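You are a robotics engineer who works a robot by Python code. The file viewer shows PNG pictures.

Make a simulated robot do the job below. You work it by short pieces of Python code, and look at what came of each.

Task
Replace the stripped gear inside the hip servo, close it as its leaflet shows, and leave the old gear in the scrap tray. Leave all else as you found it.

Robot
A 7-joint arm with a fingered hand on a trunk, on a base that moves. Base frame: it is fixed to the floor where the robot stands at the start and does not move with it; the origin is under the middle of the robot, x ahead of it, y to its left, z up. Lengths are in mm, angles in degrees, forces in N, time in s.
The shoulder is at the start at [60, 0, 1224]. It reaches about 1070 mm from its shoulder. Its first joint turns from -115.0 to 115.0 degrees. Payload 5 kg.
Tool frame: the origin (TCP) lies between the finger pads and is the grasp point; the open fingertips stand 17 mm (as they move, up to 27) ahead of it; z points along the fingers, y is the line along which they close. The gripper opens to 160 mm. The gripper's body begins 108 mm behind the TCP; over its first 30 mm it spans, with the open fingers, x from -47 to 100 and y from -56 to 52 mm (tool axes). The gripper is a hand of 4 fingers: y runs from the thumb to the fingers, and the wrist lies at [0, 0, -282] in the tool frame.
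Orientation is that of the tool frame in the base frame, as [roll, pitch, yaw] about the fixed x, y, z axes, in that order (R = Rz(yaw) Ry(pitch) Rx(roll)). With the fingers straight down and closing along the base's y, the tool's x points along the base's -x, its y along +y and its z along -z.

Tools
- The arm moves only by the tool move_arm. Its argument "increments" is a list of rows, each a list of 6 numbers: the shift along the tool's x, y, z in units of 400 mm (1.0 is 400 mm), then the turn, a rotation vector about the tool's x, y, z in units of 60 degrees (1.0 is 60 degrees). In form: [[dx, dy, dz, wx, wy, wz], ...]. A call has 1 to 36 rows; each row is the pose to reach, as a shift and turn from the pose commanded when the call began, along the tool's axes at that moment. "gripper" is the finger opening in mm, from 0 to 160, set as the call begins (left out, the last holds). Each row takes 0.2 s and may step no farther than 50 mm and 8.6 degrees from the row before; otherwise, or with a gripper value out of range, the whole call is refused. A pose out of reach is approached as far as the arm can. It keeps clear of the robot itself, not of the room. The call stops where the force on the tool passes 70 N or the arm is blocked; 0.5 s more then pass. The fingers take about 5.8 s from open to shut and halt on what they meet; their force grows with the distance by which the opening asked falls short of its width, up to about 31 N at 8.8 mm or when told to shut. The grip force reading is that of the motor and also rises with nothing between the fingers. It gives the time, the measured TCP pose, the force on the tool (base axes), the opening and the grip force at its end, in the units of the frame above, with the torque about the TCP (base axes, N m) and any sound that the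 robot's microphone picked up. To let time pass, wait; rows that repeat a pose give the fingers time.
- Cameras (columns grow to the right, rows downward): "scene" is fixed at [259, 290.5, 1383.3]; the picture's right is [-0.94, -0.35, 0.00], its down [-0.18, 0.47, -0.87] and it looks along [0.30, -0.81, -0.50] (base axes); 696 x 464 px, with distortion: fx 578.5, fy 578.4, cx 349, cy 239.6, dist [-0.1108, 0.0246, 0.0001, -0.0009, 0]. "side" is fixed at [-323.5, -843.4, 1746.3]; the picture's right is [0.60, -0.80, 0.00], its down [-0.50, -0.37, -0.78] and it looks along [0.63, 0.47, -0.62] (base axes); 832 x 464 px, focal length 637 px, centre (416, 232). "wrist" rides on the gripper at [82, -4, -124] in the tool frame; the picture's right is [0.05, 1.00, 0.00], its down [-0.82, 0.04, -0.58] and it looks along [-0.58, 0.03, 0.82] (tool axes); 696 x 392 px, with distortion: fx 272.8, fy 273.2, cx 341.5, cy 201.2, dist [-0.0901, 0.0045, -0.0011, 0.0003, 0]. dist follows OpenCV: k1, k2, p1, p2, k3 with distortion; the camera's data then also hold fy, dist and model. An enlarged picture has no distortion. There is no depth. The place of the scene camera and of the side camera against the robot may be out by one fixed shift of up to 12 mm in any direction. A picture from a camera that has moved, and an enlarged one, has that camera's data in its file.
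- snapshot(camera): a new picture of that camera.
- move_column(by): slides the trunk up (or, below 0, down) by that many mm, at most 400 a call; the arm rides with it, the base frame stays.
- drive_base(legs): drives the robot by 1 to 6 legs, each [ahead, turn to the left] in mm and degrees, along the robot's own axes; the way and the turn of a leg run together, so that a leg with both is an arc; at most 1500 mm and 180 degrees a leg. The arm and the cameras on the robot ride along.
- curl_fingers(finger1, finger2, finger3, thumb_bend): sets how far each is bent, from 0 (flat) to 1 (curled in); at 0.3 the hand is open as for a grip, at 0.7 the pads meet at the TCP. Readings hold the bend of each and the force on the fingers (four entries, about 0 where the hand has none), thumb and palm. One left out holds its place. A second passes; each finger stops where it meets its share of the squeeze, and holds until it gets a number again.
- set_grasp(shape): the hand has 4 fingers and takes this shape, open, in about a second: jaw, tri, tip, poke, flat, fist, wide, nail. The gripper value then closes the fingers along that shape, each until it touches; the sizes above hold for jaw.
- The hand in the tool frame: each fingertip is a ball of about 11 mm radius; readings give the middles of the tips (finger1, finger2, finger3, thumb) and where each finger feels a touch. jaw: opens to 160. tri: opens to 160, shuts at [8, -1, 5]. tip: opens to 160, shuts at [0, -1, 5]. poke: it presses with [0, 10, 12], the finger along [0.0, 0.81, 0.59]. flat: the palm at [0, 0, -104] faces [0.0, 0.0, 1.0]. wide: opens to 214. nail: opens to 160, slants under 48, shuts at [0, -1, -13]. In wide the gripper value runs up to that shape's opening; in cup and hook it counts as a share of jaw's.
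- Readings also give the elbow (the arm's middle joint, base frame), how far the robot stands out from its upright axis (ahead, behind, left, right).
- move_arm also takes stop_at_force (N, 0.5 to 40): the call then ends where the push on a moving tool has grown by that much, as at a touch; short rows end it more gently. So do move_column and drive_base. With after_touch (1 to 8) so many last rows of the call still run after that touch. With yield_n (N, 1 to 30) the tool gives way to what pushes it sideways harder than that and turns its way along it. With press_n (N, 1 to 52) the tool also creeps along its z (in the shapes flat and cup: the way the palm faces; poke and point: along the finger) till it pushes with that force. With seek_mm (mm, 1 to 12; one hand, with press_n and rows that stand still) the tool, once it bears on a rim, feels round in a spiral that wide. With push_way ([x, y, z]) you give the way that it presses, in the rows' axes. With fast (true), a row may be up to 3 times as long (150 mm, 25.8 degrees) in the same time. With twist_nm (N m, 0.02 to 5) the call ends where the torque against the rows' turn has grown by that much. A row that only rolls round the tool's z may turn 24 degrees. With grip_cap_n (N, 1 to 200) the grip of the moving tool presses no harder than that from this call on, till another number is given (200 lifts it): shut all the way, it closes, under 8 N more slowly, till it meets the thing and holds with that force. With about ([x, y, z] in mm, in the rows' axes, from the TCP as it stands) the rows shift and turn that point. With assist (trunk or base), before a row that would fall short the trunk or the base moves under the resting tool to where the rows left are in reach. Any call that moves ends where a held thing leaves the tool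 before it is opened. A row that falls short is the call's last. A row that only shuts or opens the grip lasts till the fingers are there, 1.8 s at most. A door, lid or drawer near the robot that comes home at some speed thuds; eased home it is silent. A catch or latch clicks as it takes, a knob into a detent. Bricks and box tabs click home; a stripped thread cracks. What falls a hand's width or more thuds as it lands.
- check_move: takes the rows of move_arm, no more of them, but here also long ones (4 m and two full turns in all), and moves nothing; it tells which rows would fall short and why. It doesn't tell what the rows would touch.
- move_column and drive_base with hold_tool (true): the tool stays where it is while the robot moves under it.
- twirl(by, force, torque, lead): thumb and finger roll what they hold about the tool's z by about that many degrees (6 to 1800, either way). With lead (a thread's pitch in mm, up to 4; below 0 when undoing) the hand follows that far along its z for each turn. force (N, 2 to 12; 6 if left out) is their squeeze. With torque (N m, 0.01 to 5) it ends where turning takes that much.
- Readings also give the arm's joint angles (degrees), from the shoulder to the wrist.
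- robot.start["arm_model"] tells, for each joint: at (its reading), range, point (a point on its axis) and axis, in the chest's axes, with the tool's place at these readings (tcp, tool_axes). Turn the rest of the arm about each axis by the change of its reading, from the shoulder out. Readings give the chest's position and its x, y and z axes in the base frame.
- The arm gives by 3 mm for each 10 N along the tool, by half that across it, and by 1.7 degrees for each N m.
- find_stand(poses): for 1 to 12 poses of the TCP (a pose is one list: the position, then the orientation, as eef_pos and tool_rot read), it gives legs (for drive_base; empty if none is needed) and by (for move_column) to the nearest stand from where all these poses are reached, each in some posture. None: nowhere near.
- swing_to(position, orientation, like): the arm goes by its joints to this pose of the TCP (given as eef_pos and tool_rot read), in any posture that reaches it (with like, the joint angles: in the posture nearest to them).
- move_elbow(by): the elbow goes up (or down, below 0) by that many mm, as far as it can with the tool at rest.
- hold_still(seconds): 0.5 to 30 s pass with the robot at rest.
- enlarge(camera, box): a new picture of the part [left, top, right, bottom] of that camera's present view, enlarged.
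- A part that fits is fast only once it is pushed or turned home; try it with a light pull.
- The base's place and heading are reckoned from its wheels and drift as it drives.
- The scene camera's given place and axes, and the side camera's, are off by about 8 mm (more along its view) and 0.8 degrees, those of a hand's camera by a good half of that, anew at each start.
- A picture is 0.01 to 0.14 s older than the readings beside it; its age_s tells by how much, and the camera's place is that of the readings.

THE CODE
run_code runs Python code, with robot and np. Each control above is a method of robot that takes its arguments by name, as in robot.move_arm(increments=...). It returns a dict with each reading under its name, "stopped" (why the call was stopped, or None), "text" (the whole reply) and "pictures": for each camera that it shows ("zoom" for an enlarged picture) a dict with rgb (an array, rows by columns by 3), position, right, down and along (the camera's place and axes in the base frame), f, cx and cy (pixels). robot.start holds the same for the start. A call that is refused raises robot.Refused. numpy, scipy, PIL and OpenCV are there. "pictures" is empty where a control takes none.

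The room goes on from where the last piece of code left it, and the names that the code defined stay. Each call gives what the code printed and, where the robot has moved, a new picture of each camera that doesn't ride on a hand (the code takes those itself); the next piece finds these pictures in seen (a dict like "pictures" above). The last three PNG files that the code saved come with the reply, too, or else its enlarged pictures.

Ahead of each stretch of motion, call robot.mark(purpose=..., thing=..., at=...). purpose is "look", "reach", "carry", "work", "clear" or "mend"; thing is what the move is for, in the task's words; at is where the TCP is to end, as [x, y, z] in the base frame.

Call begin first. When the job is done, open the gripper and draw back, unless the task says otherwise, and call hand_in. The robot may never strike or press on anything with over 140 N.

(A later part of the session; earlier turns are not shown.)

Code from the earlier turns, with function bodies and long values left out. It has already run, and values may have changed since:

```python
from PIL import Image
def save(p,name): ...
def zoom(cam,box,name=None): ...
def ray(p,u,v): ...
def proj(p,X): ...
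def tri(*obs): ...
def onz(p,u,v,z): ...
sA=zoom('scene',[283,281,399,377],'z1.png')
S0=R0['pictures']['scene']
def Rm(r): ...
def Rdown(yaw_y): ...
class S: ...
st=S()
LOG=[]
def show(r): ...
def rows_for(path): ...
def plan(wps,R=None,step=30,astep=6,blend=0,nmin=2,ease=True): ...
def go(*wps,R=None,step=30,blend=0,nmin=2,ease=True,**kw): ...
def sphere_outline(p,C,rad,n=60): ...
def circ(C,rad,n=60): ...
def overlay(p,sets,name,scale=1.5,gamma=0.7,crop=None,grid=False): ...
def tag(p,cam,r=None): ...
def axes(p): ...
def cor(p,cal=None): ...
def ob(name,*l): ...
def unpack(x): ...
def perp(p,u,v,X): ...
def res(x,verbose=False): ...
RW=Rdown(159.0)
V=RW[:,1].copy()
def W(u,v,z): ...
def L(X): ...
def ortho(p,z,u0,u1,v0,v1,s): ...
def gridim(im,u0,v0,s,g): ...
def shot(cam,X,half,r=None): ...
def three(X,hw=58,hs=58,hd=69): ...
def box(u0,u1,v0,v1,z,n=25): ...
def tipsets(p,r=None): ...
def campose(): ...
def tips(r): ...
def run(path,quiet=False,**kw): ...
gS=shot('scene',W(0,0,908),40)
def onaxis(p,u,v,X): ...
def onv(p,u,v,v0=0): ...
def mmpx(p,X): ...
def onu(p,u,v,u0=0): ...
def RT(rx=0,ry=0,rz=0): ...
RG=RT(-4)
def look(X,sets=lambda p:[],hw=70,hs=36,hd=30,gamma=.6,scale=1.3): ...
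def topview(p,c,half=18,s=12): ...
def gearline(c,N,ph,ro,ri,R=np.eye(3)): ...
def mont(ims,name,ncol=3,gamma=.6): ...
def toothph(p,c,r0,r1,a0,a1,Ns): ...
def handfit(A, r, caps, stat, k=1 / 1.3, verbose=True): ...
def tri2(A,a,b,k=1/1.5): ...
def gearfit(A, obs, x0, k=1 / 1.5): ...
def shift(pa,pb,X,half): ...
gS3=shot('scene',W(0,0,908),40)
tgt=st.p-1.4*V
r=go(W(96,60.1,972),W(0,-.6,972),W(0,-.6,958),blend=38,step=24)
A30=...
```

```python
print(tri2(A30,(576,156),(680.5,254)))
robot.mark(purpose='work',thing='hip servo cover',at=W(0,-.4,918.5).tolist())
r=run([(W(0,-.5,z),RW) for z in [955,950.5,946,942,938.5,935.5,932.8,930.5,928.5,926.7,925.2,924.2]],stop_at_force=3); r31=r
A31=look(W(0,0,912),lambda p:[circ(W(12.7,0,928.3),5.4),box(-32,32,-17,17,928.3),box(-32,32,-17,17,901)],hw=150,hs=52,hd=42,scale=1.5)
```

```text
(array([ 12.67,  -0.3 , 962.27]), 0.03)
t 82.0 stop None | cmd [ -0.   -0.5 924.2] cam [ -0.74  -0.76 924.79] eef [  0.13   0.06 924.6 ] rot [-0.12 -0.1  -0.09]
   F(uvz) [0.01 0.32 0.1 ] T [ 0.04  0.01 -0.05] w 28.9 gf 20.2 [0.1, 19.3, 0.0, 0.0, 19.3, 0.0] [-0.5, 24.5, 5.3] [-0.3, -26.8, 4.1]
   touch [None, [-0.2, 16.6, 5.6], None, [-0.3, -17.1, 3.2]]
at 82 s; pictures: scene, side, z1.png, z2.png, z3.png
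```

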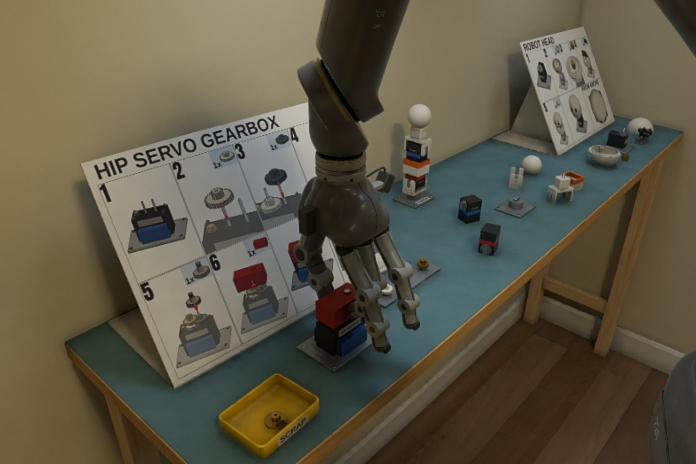

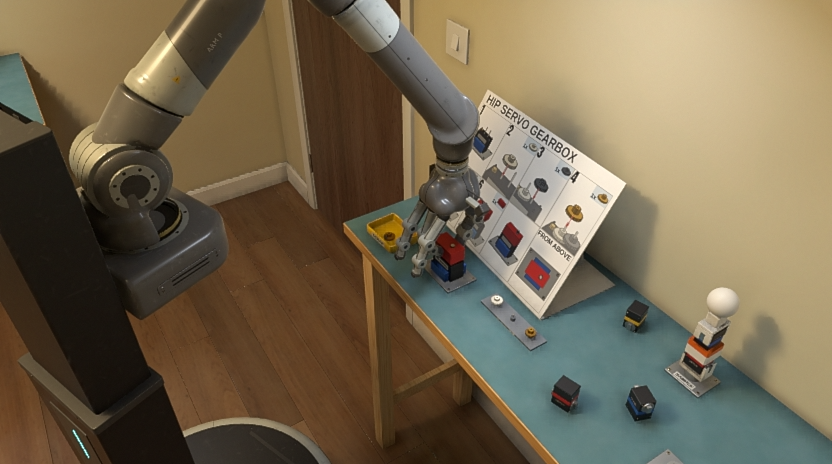

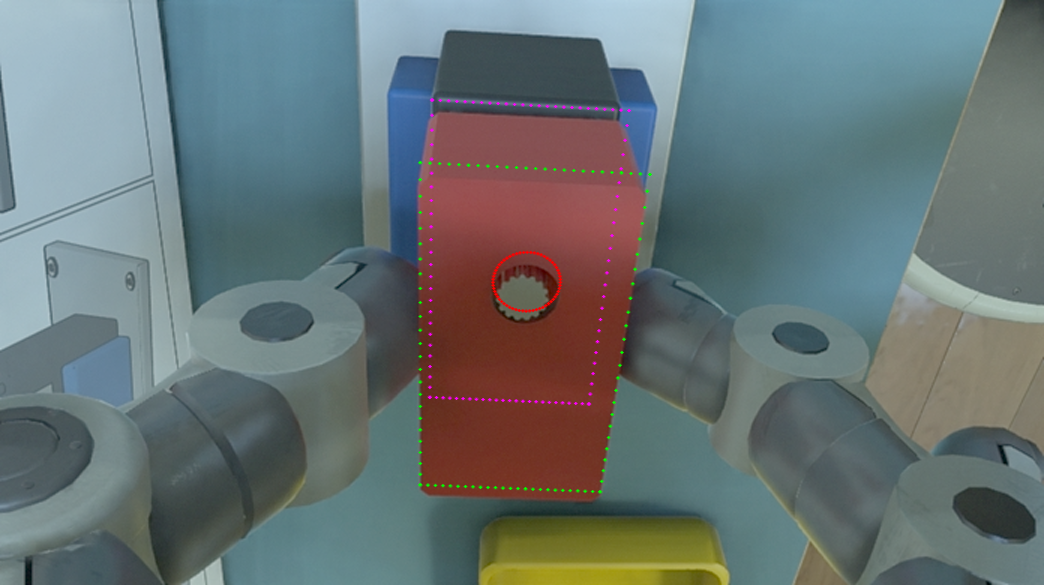

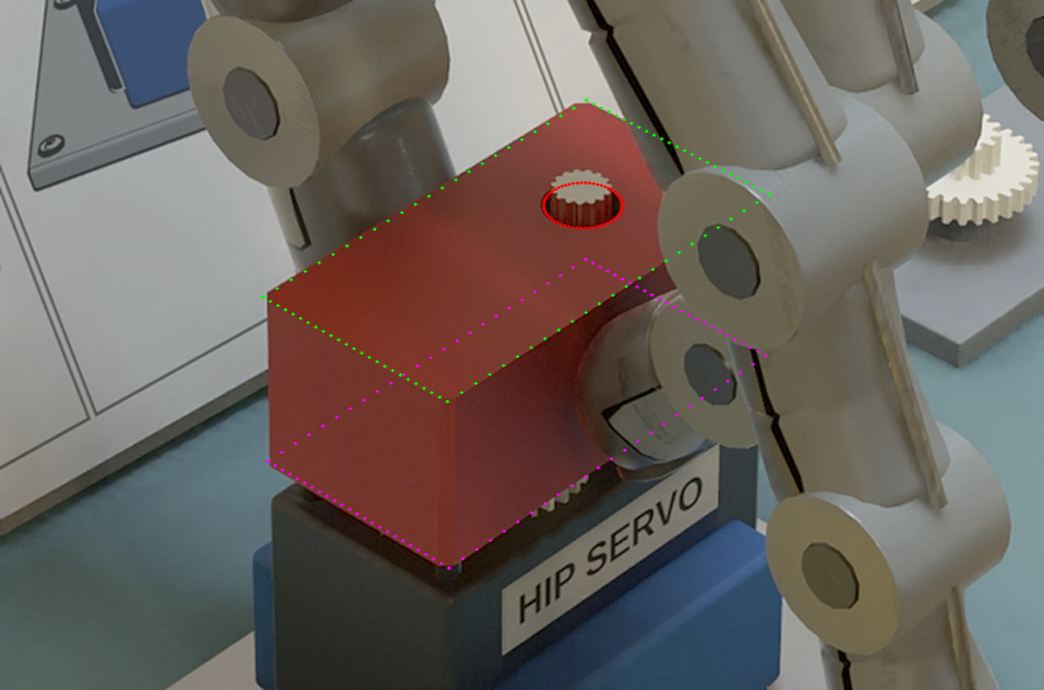

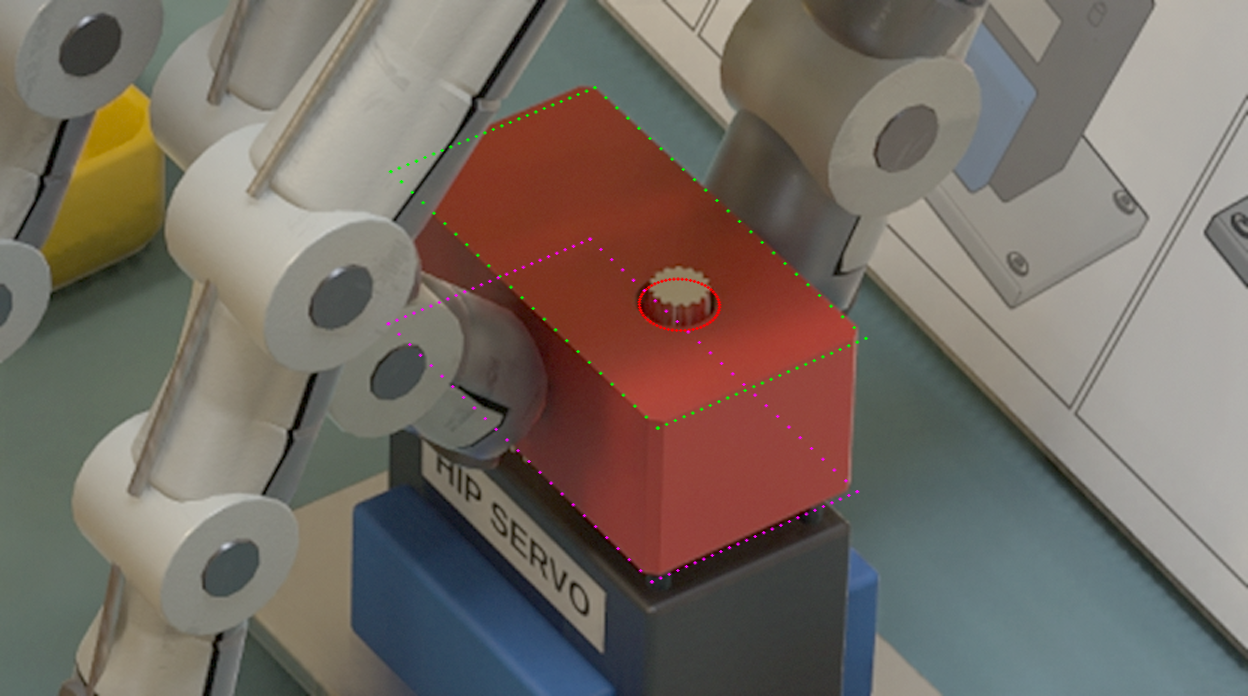

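```python
r=run([(W(0.35,-.5,z),RW) for z in [923.2,922,920.8,919.6,918.4,917.2,916,915,914,913]],stop_at_force=16); r32=r
A32=look(W(0,0,912),lambda p:[circ(W(12.7,0,922.9),5.4),box(-32,32,-17,17,922.9),box(-32,32,-17,17,895.6)],hw=150,hs=52,hd=42,scale=1.5)
```

```text
t 84.2 stop None | cmd [  0.35  -0.5  913.  ] cam [  0.7   -2.17 917.35] eef [  0.17   0.15 917.6 ] rot [-0.13  0.06 -0.04]
   F(uvz) [-0.94  0.9  13.8 ] T [-0.08 -0.01  0.  ] w 29.3 gf 19.7 [0.0, 22.6, 0.0, 0.1, 21.1, 0.0] [-0.5, 24.5, 5.3] [0.2, -26.0, 2.9]
   touch [None, [1.2, 17.8, 6.4], None, [-0.3, -17.3, 2.6]]
   heard snap
at 84 s; pictures: scene, side, z1.png, z2.png, z3.png
```

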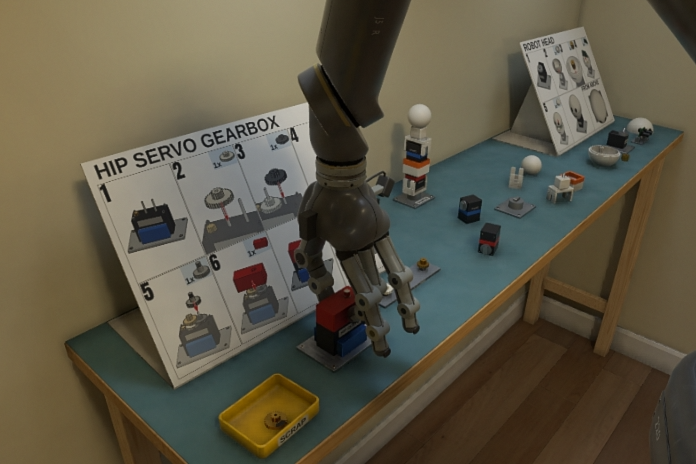

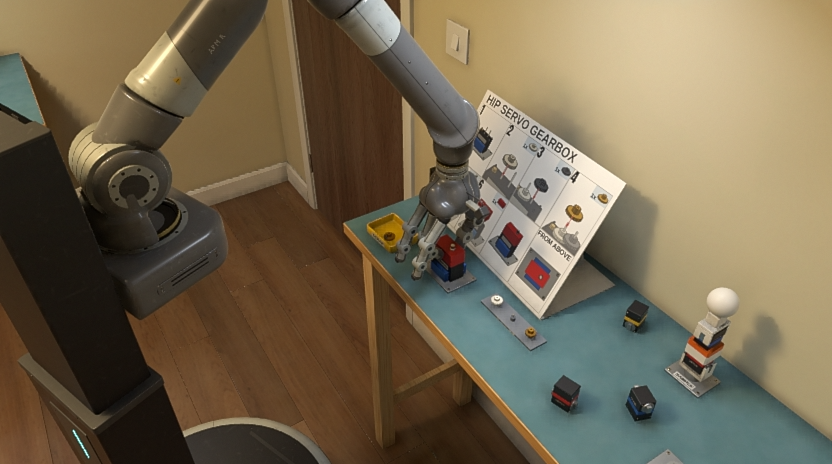

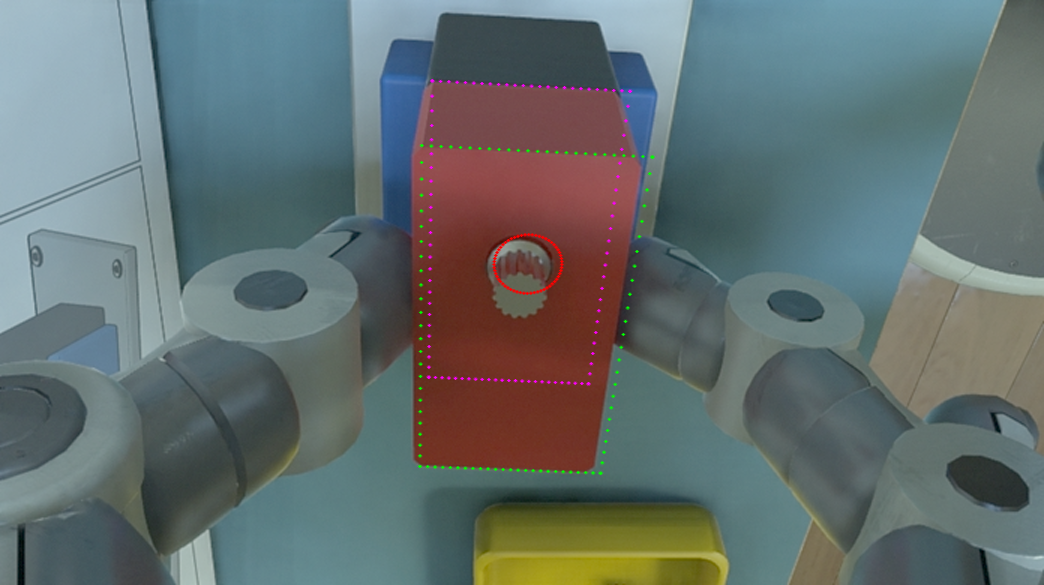

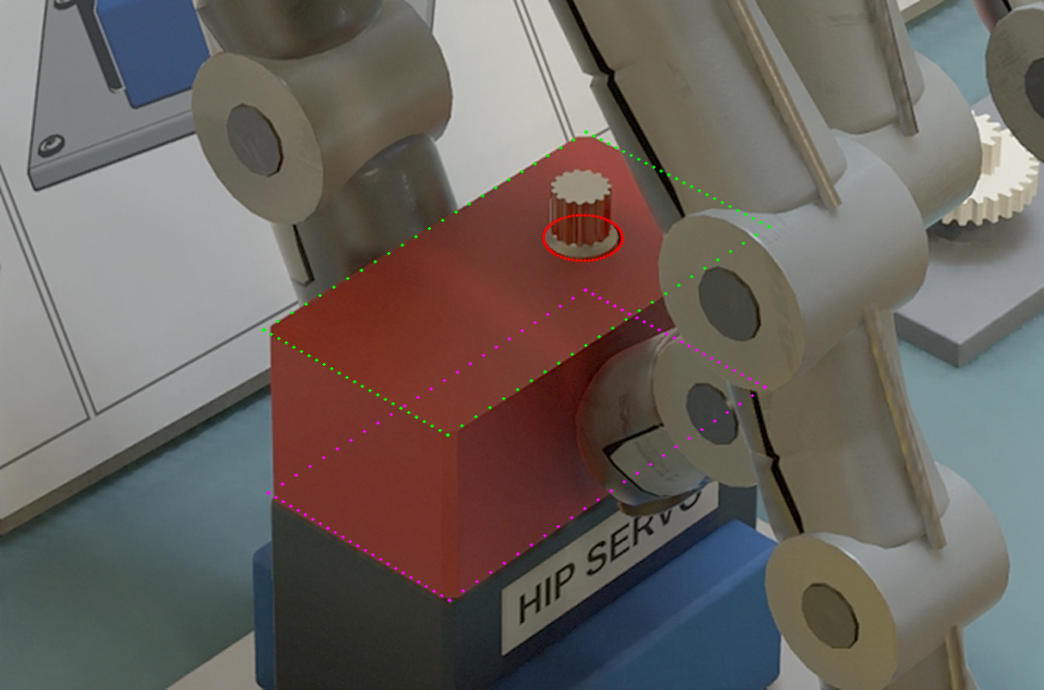

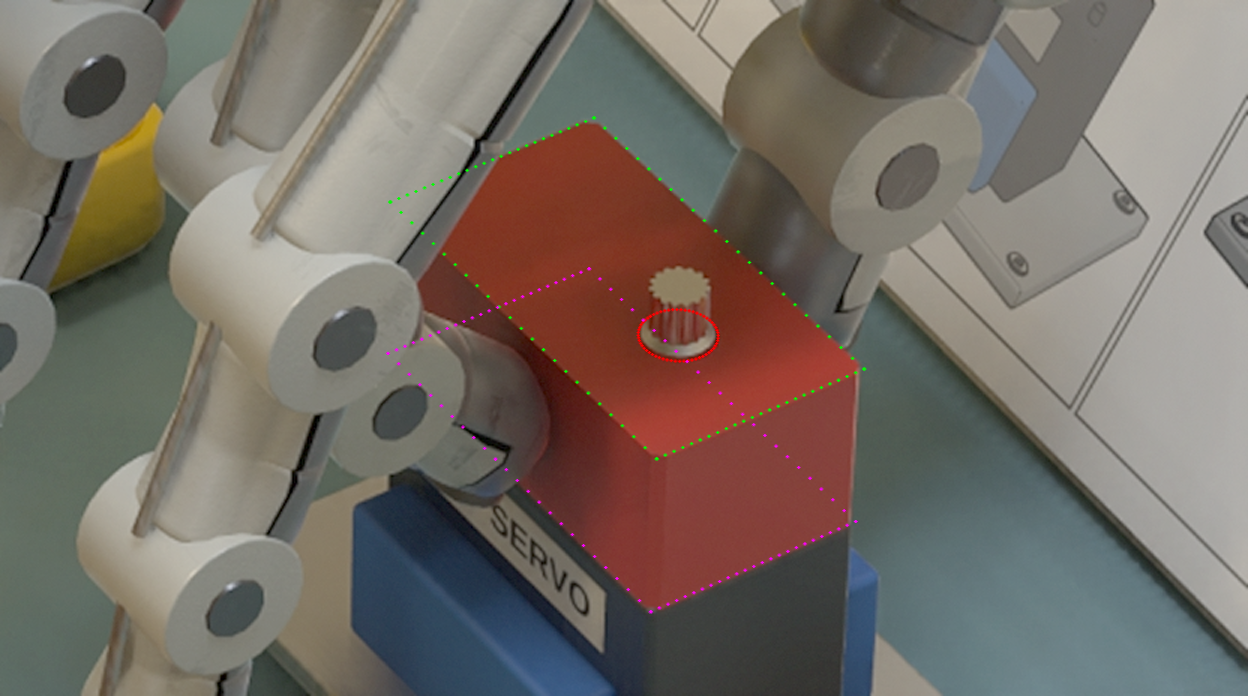

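```python
r=run([(W(0.35,-.5,z),RW) for z in [915.5,917.8,919.0,919.6]]); r33=r
A33=look(W(0,0,912),lambda p:[circ(W(12.7,0,922.9),5.4),box(-32,32,-17,17,922.9)],hw=150,hs=52,hd=42,scale=1.2)
```

```text
t 85.1 stop None | cmd [  0.35  -0.5  919.6 ] cam [ -0.    -1.91 918.44] eef [  0.22   0.02 919.1 ] rot [-0.26  0.   -0.1 ]
   F(uvz) [-0.61  1.2  -1.5 ] T [-0.08  0.02  0.  ] w 29.2 gf 20.4 [0.1, 20.4, 0.1, 0.0, 20.0, 0.0] [-0.5, 24.5, 5.3] [-0.4, -25.6, 4.1]
   touch [None, [-0.1, 17.1, 6.1], None, [0.0, -17.1, 3.9]]
at 85 s; pictures: scene, side, z1.png, z2.png, z3.png
```

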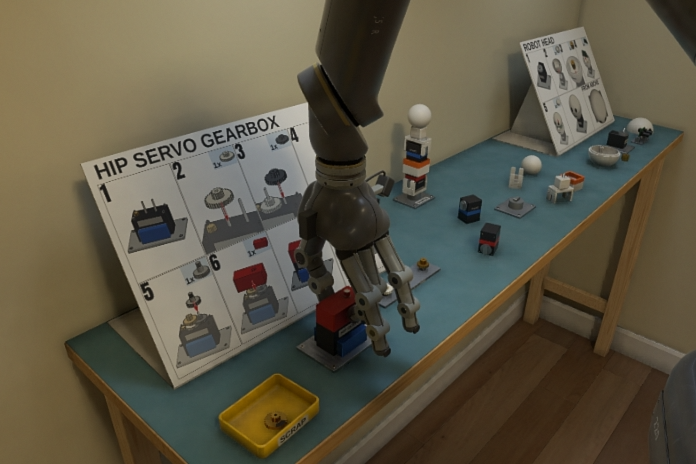

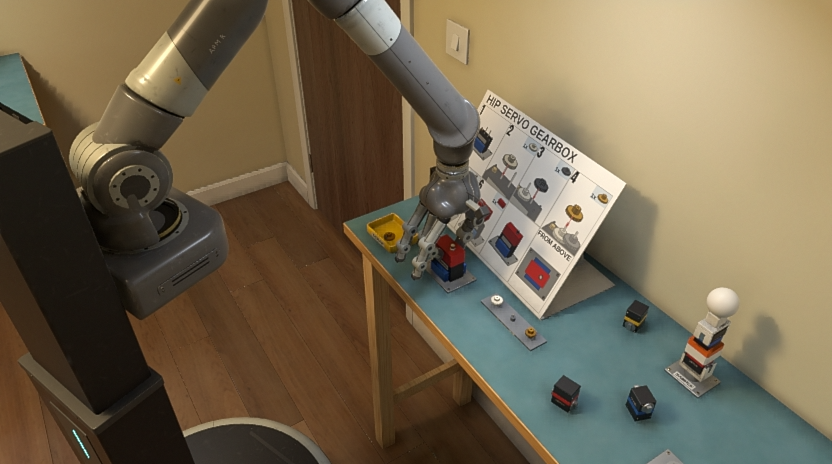

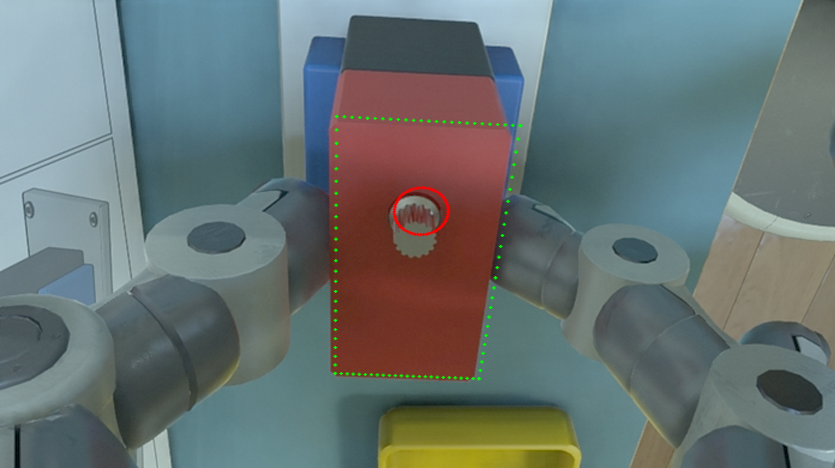

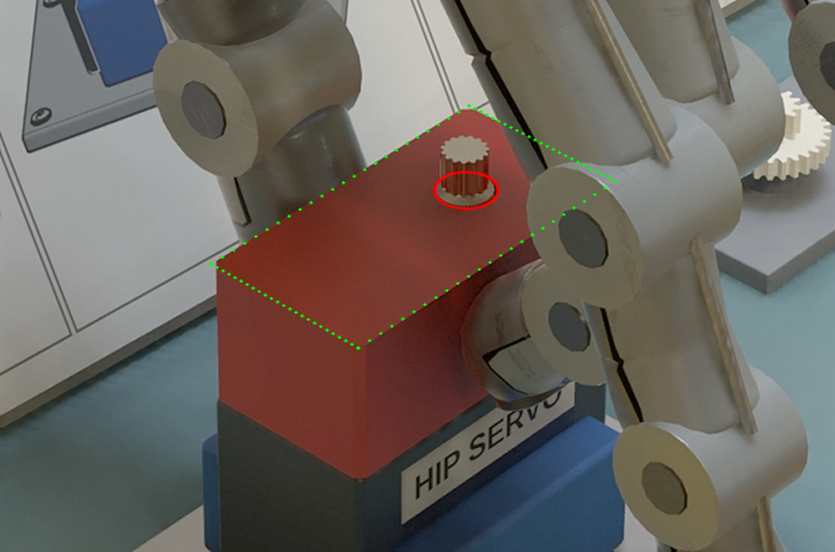

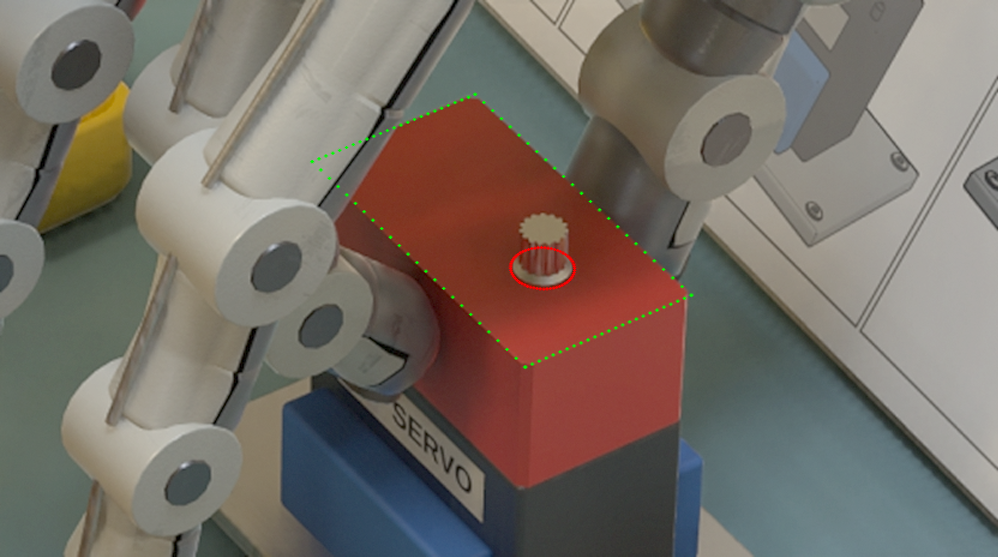

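```python
end=W(20,90,1080)
robot.mark(purpose='clear',thing='hip servo cover',at=end.tolist())
r=run([(st.p.copy(),RW)]+plan([W(.35,-.5,960)],step=16),gripper=48)
r=go(W(.35,-.5,1000),end,blend=30,step=34,gripper=110)
fA=zoom('scene',[283,281,399,377]);fB=zoom('side',[405,222,495,299])
Image.fromarray(np.hstack([sA['rgb'],fA['rgb']])).save('z1.png')
fS=robot.snapshot(camera='scene')['pictures']['scene']
Image.fromarray(np.hstack([S0['rgb'],np.clip(np.abs(fS['rgb'].astype(int)-S0['rgb'])*4,0,255).astype(np.uint8)])).save('z2.png')
save(zoom('side',[350,200,570,360]),'z3.png')
print([(q['clock'],q['heard']) for q in LOG if 'heard' in q])
```

```text
t 87.4 stop None | cmd [  0.35  -0.5  960.  ] cam [  0.58  -1.58 960.36] eef [  1.68  -0.65 958.7 ] rot [-0.05  0.05 -0.17]
   F(uvz) [ 0.61  0.19 -1.1 ] T [0.03 0.01 0.03] w 47.3 gf 0.0 [0.0, 0.0, 0.1, 0.1, 0.0, 0.0] [-0.3, 34.6, 7.7] [0.1, -37.1, 4.7]
t 89.3 stop None | cmd [  20.   90. 1080.] cam [  20.85   90.58 1079.89] eef [  21.86   91.55 1080.9 ] rot [ 0.06 -0.04 -0.17]
   F(uvz) [0.22 0.02 0.4 ] T [-0.02 -0.    0.01] w 107.4 gf 0.1 [0.0, 0.0, 0.0, 0.1, 0.0, 0.0] [0.7, 64.5, 6.5] [0.8, -66.8, 4.3]
[(11.7, 'pop'), (84.2, 'snap')]
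at 89 s; pictures: scene, side, z1.png, z2.png, z3.png
```

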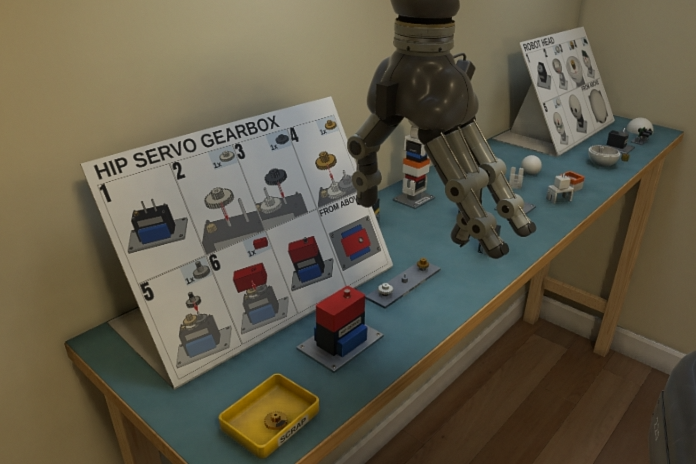

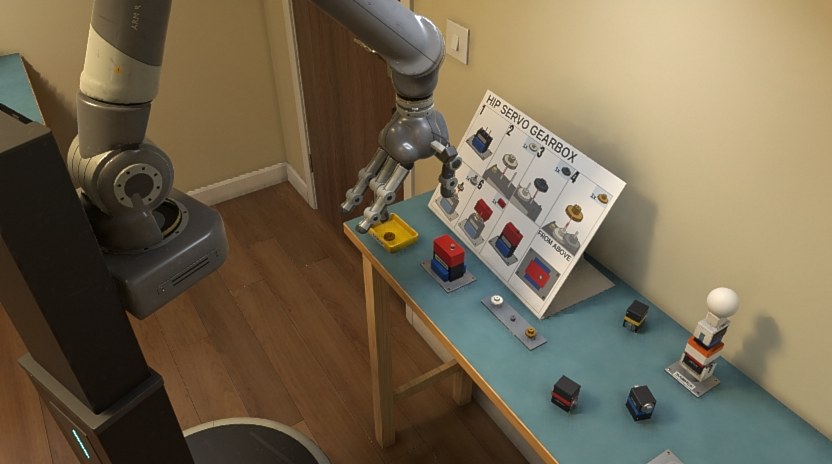

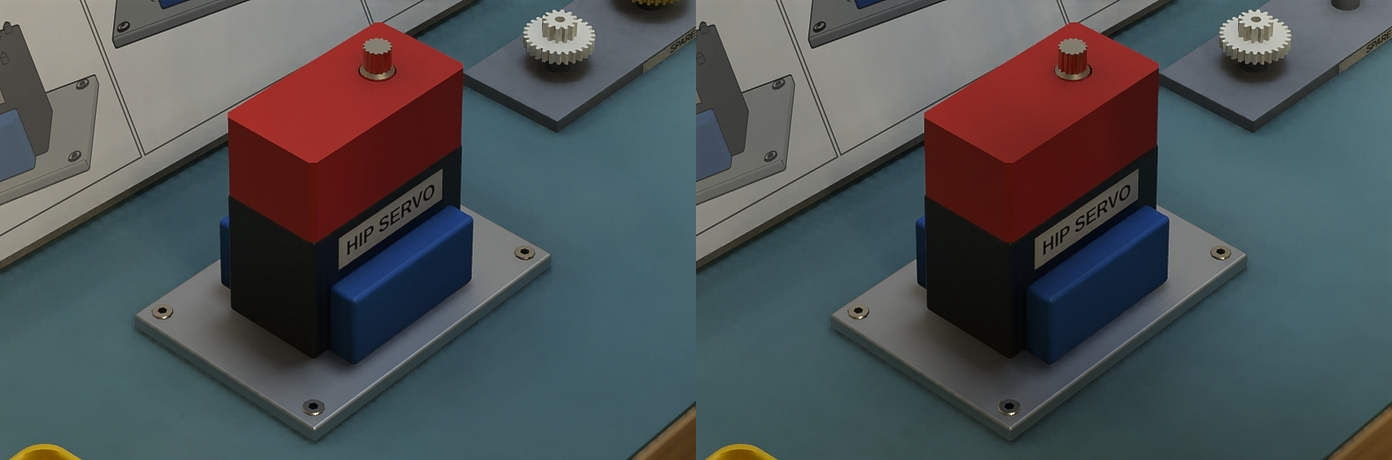

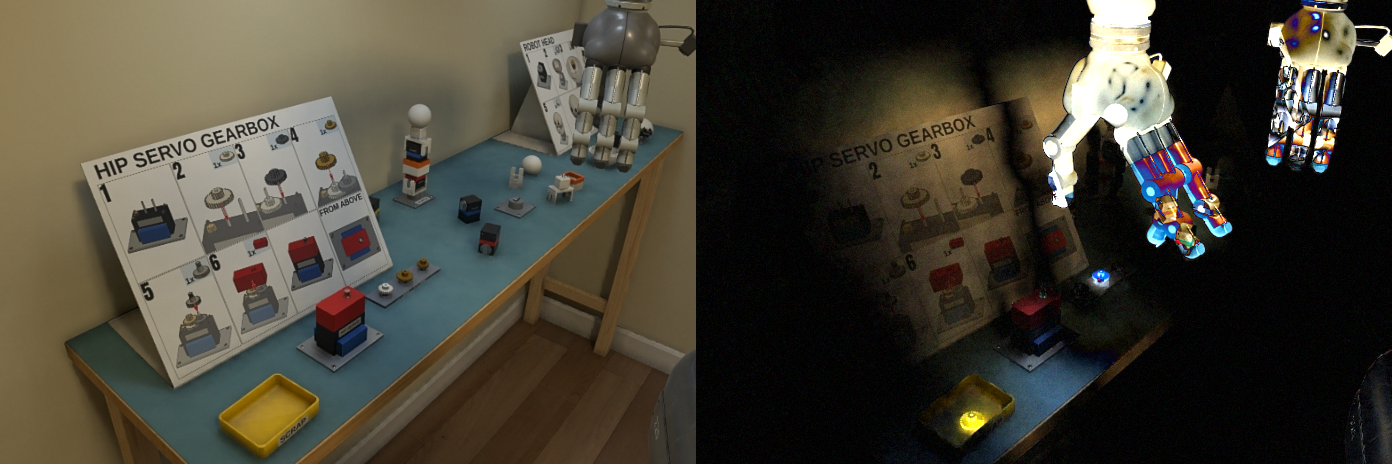

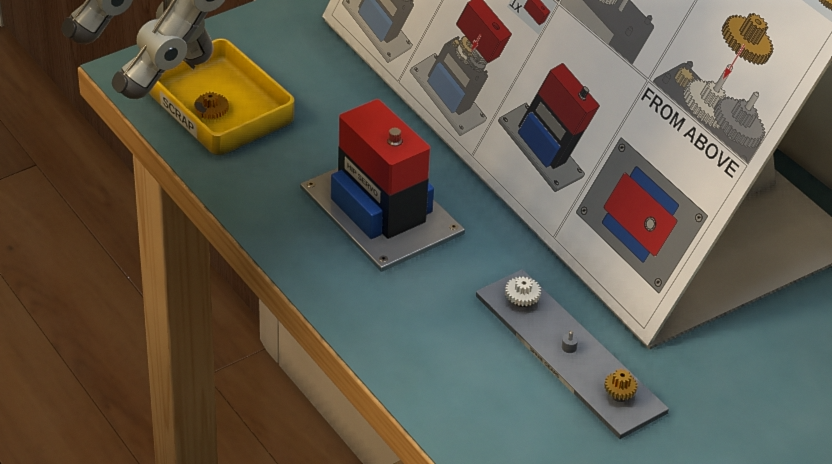

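Request:
hand_in()

```text
Handed in.
```

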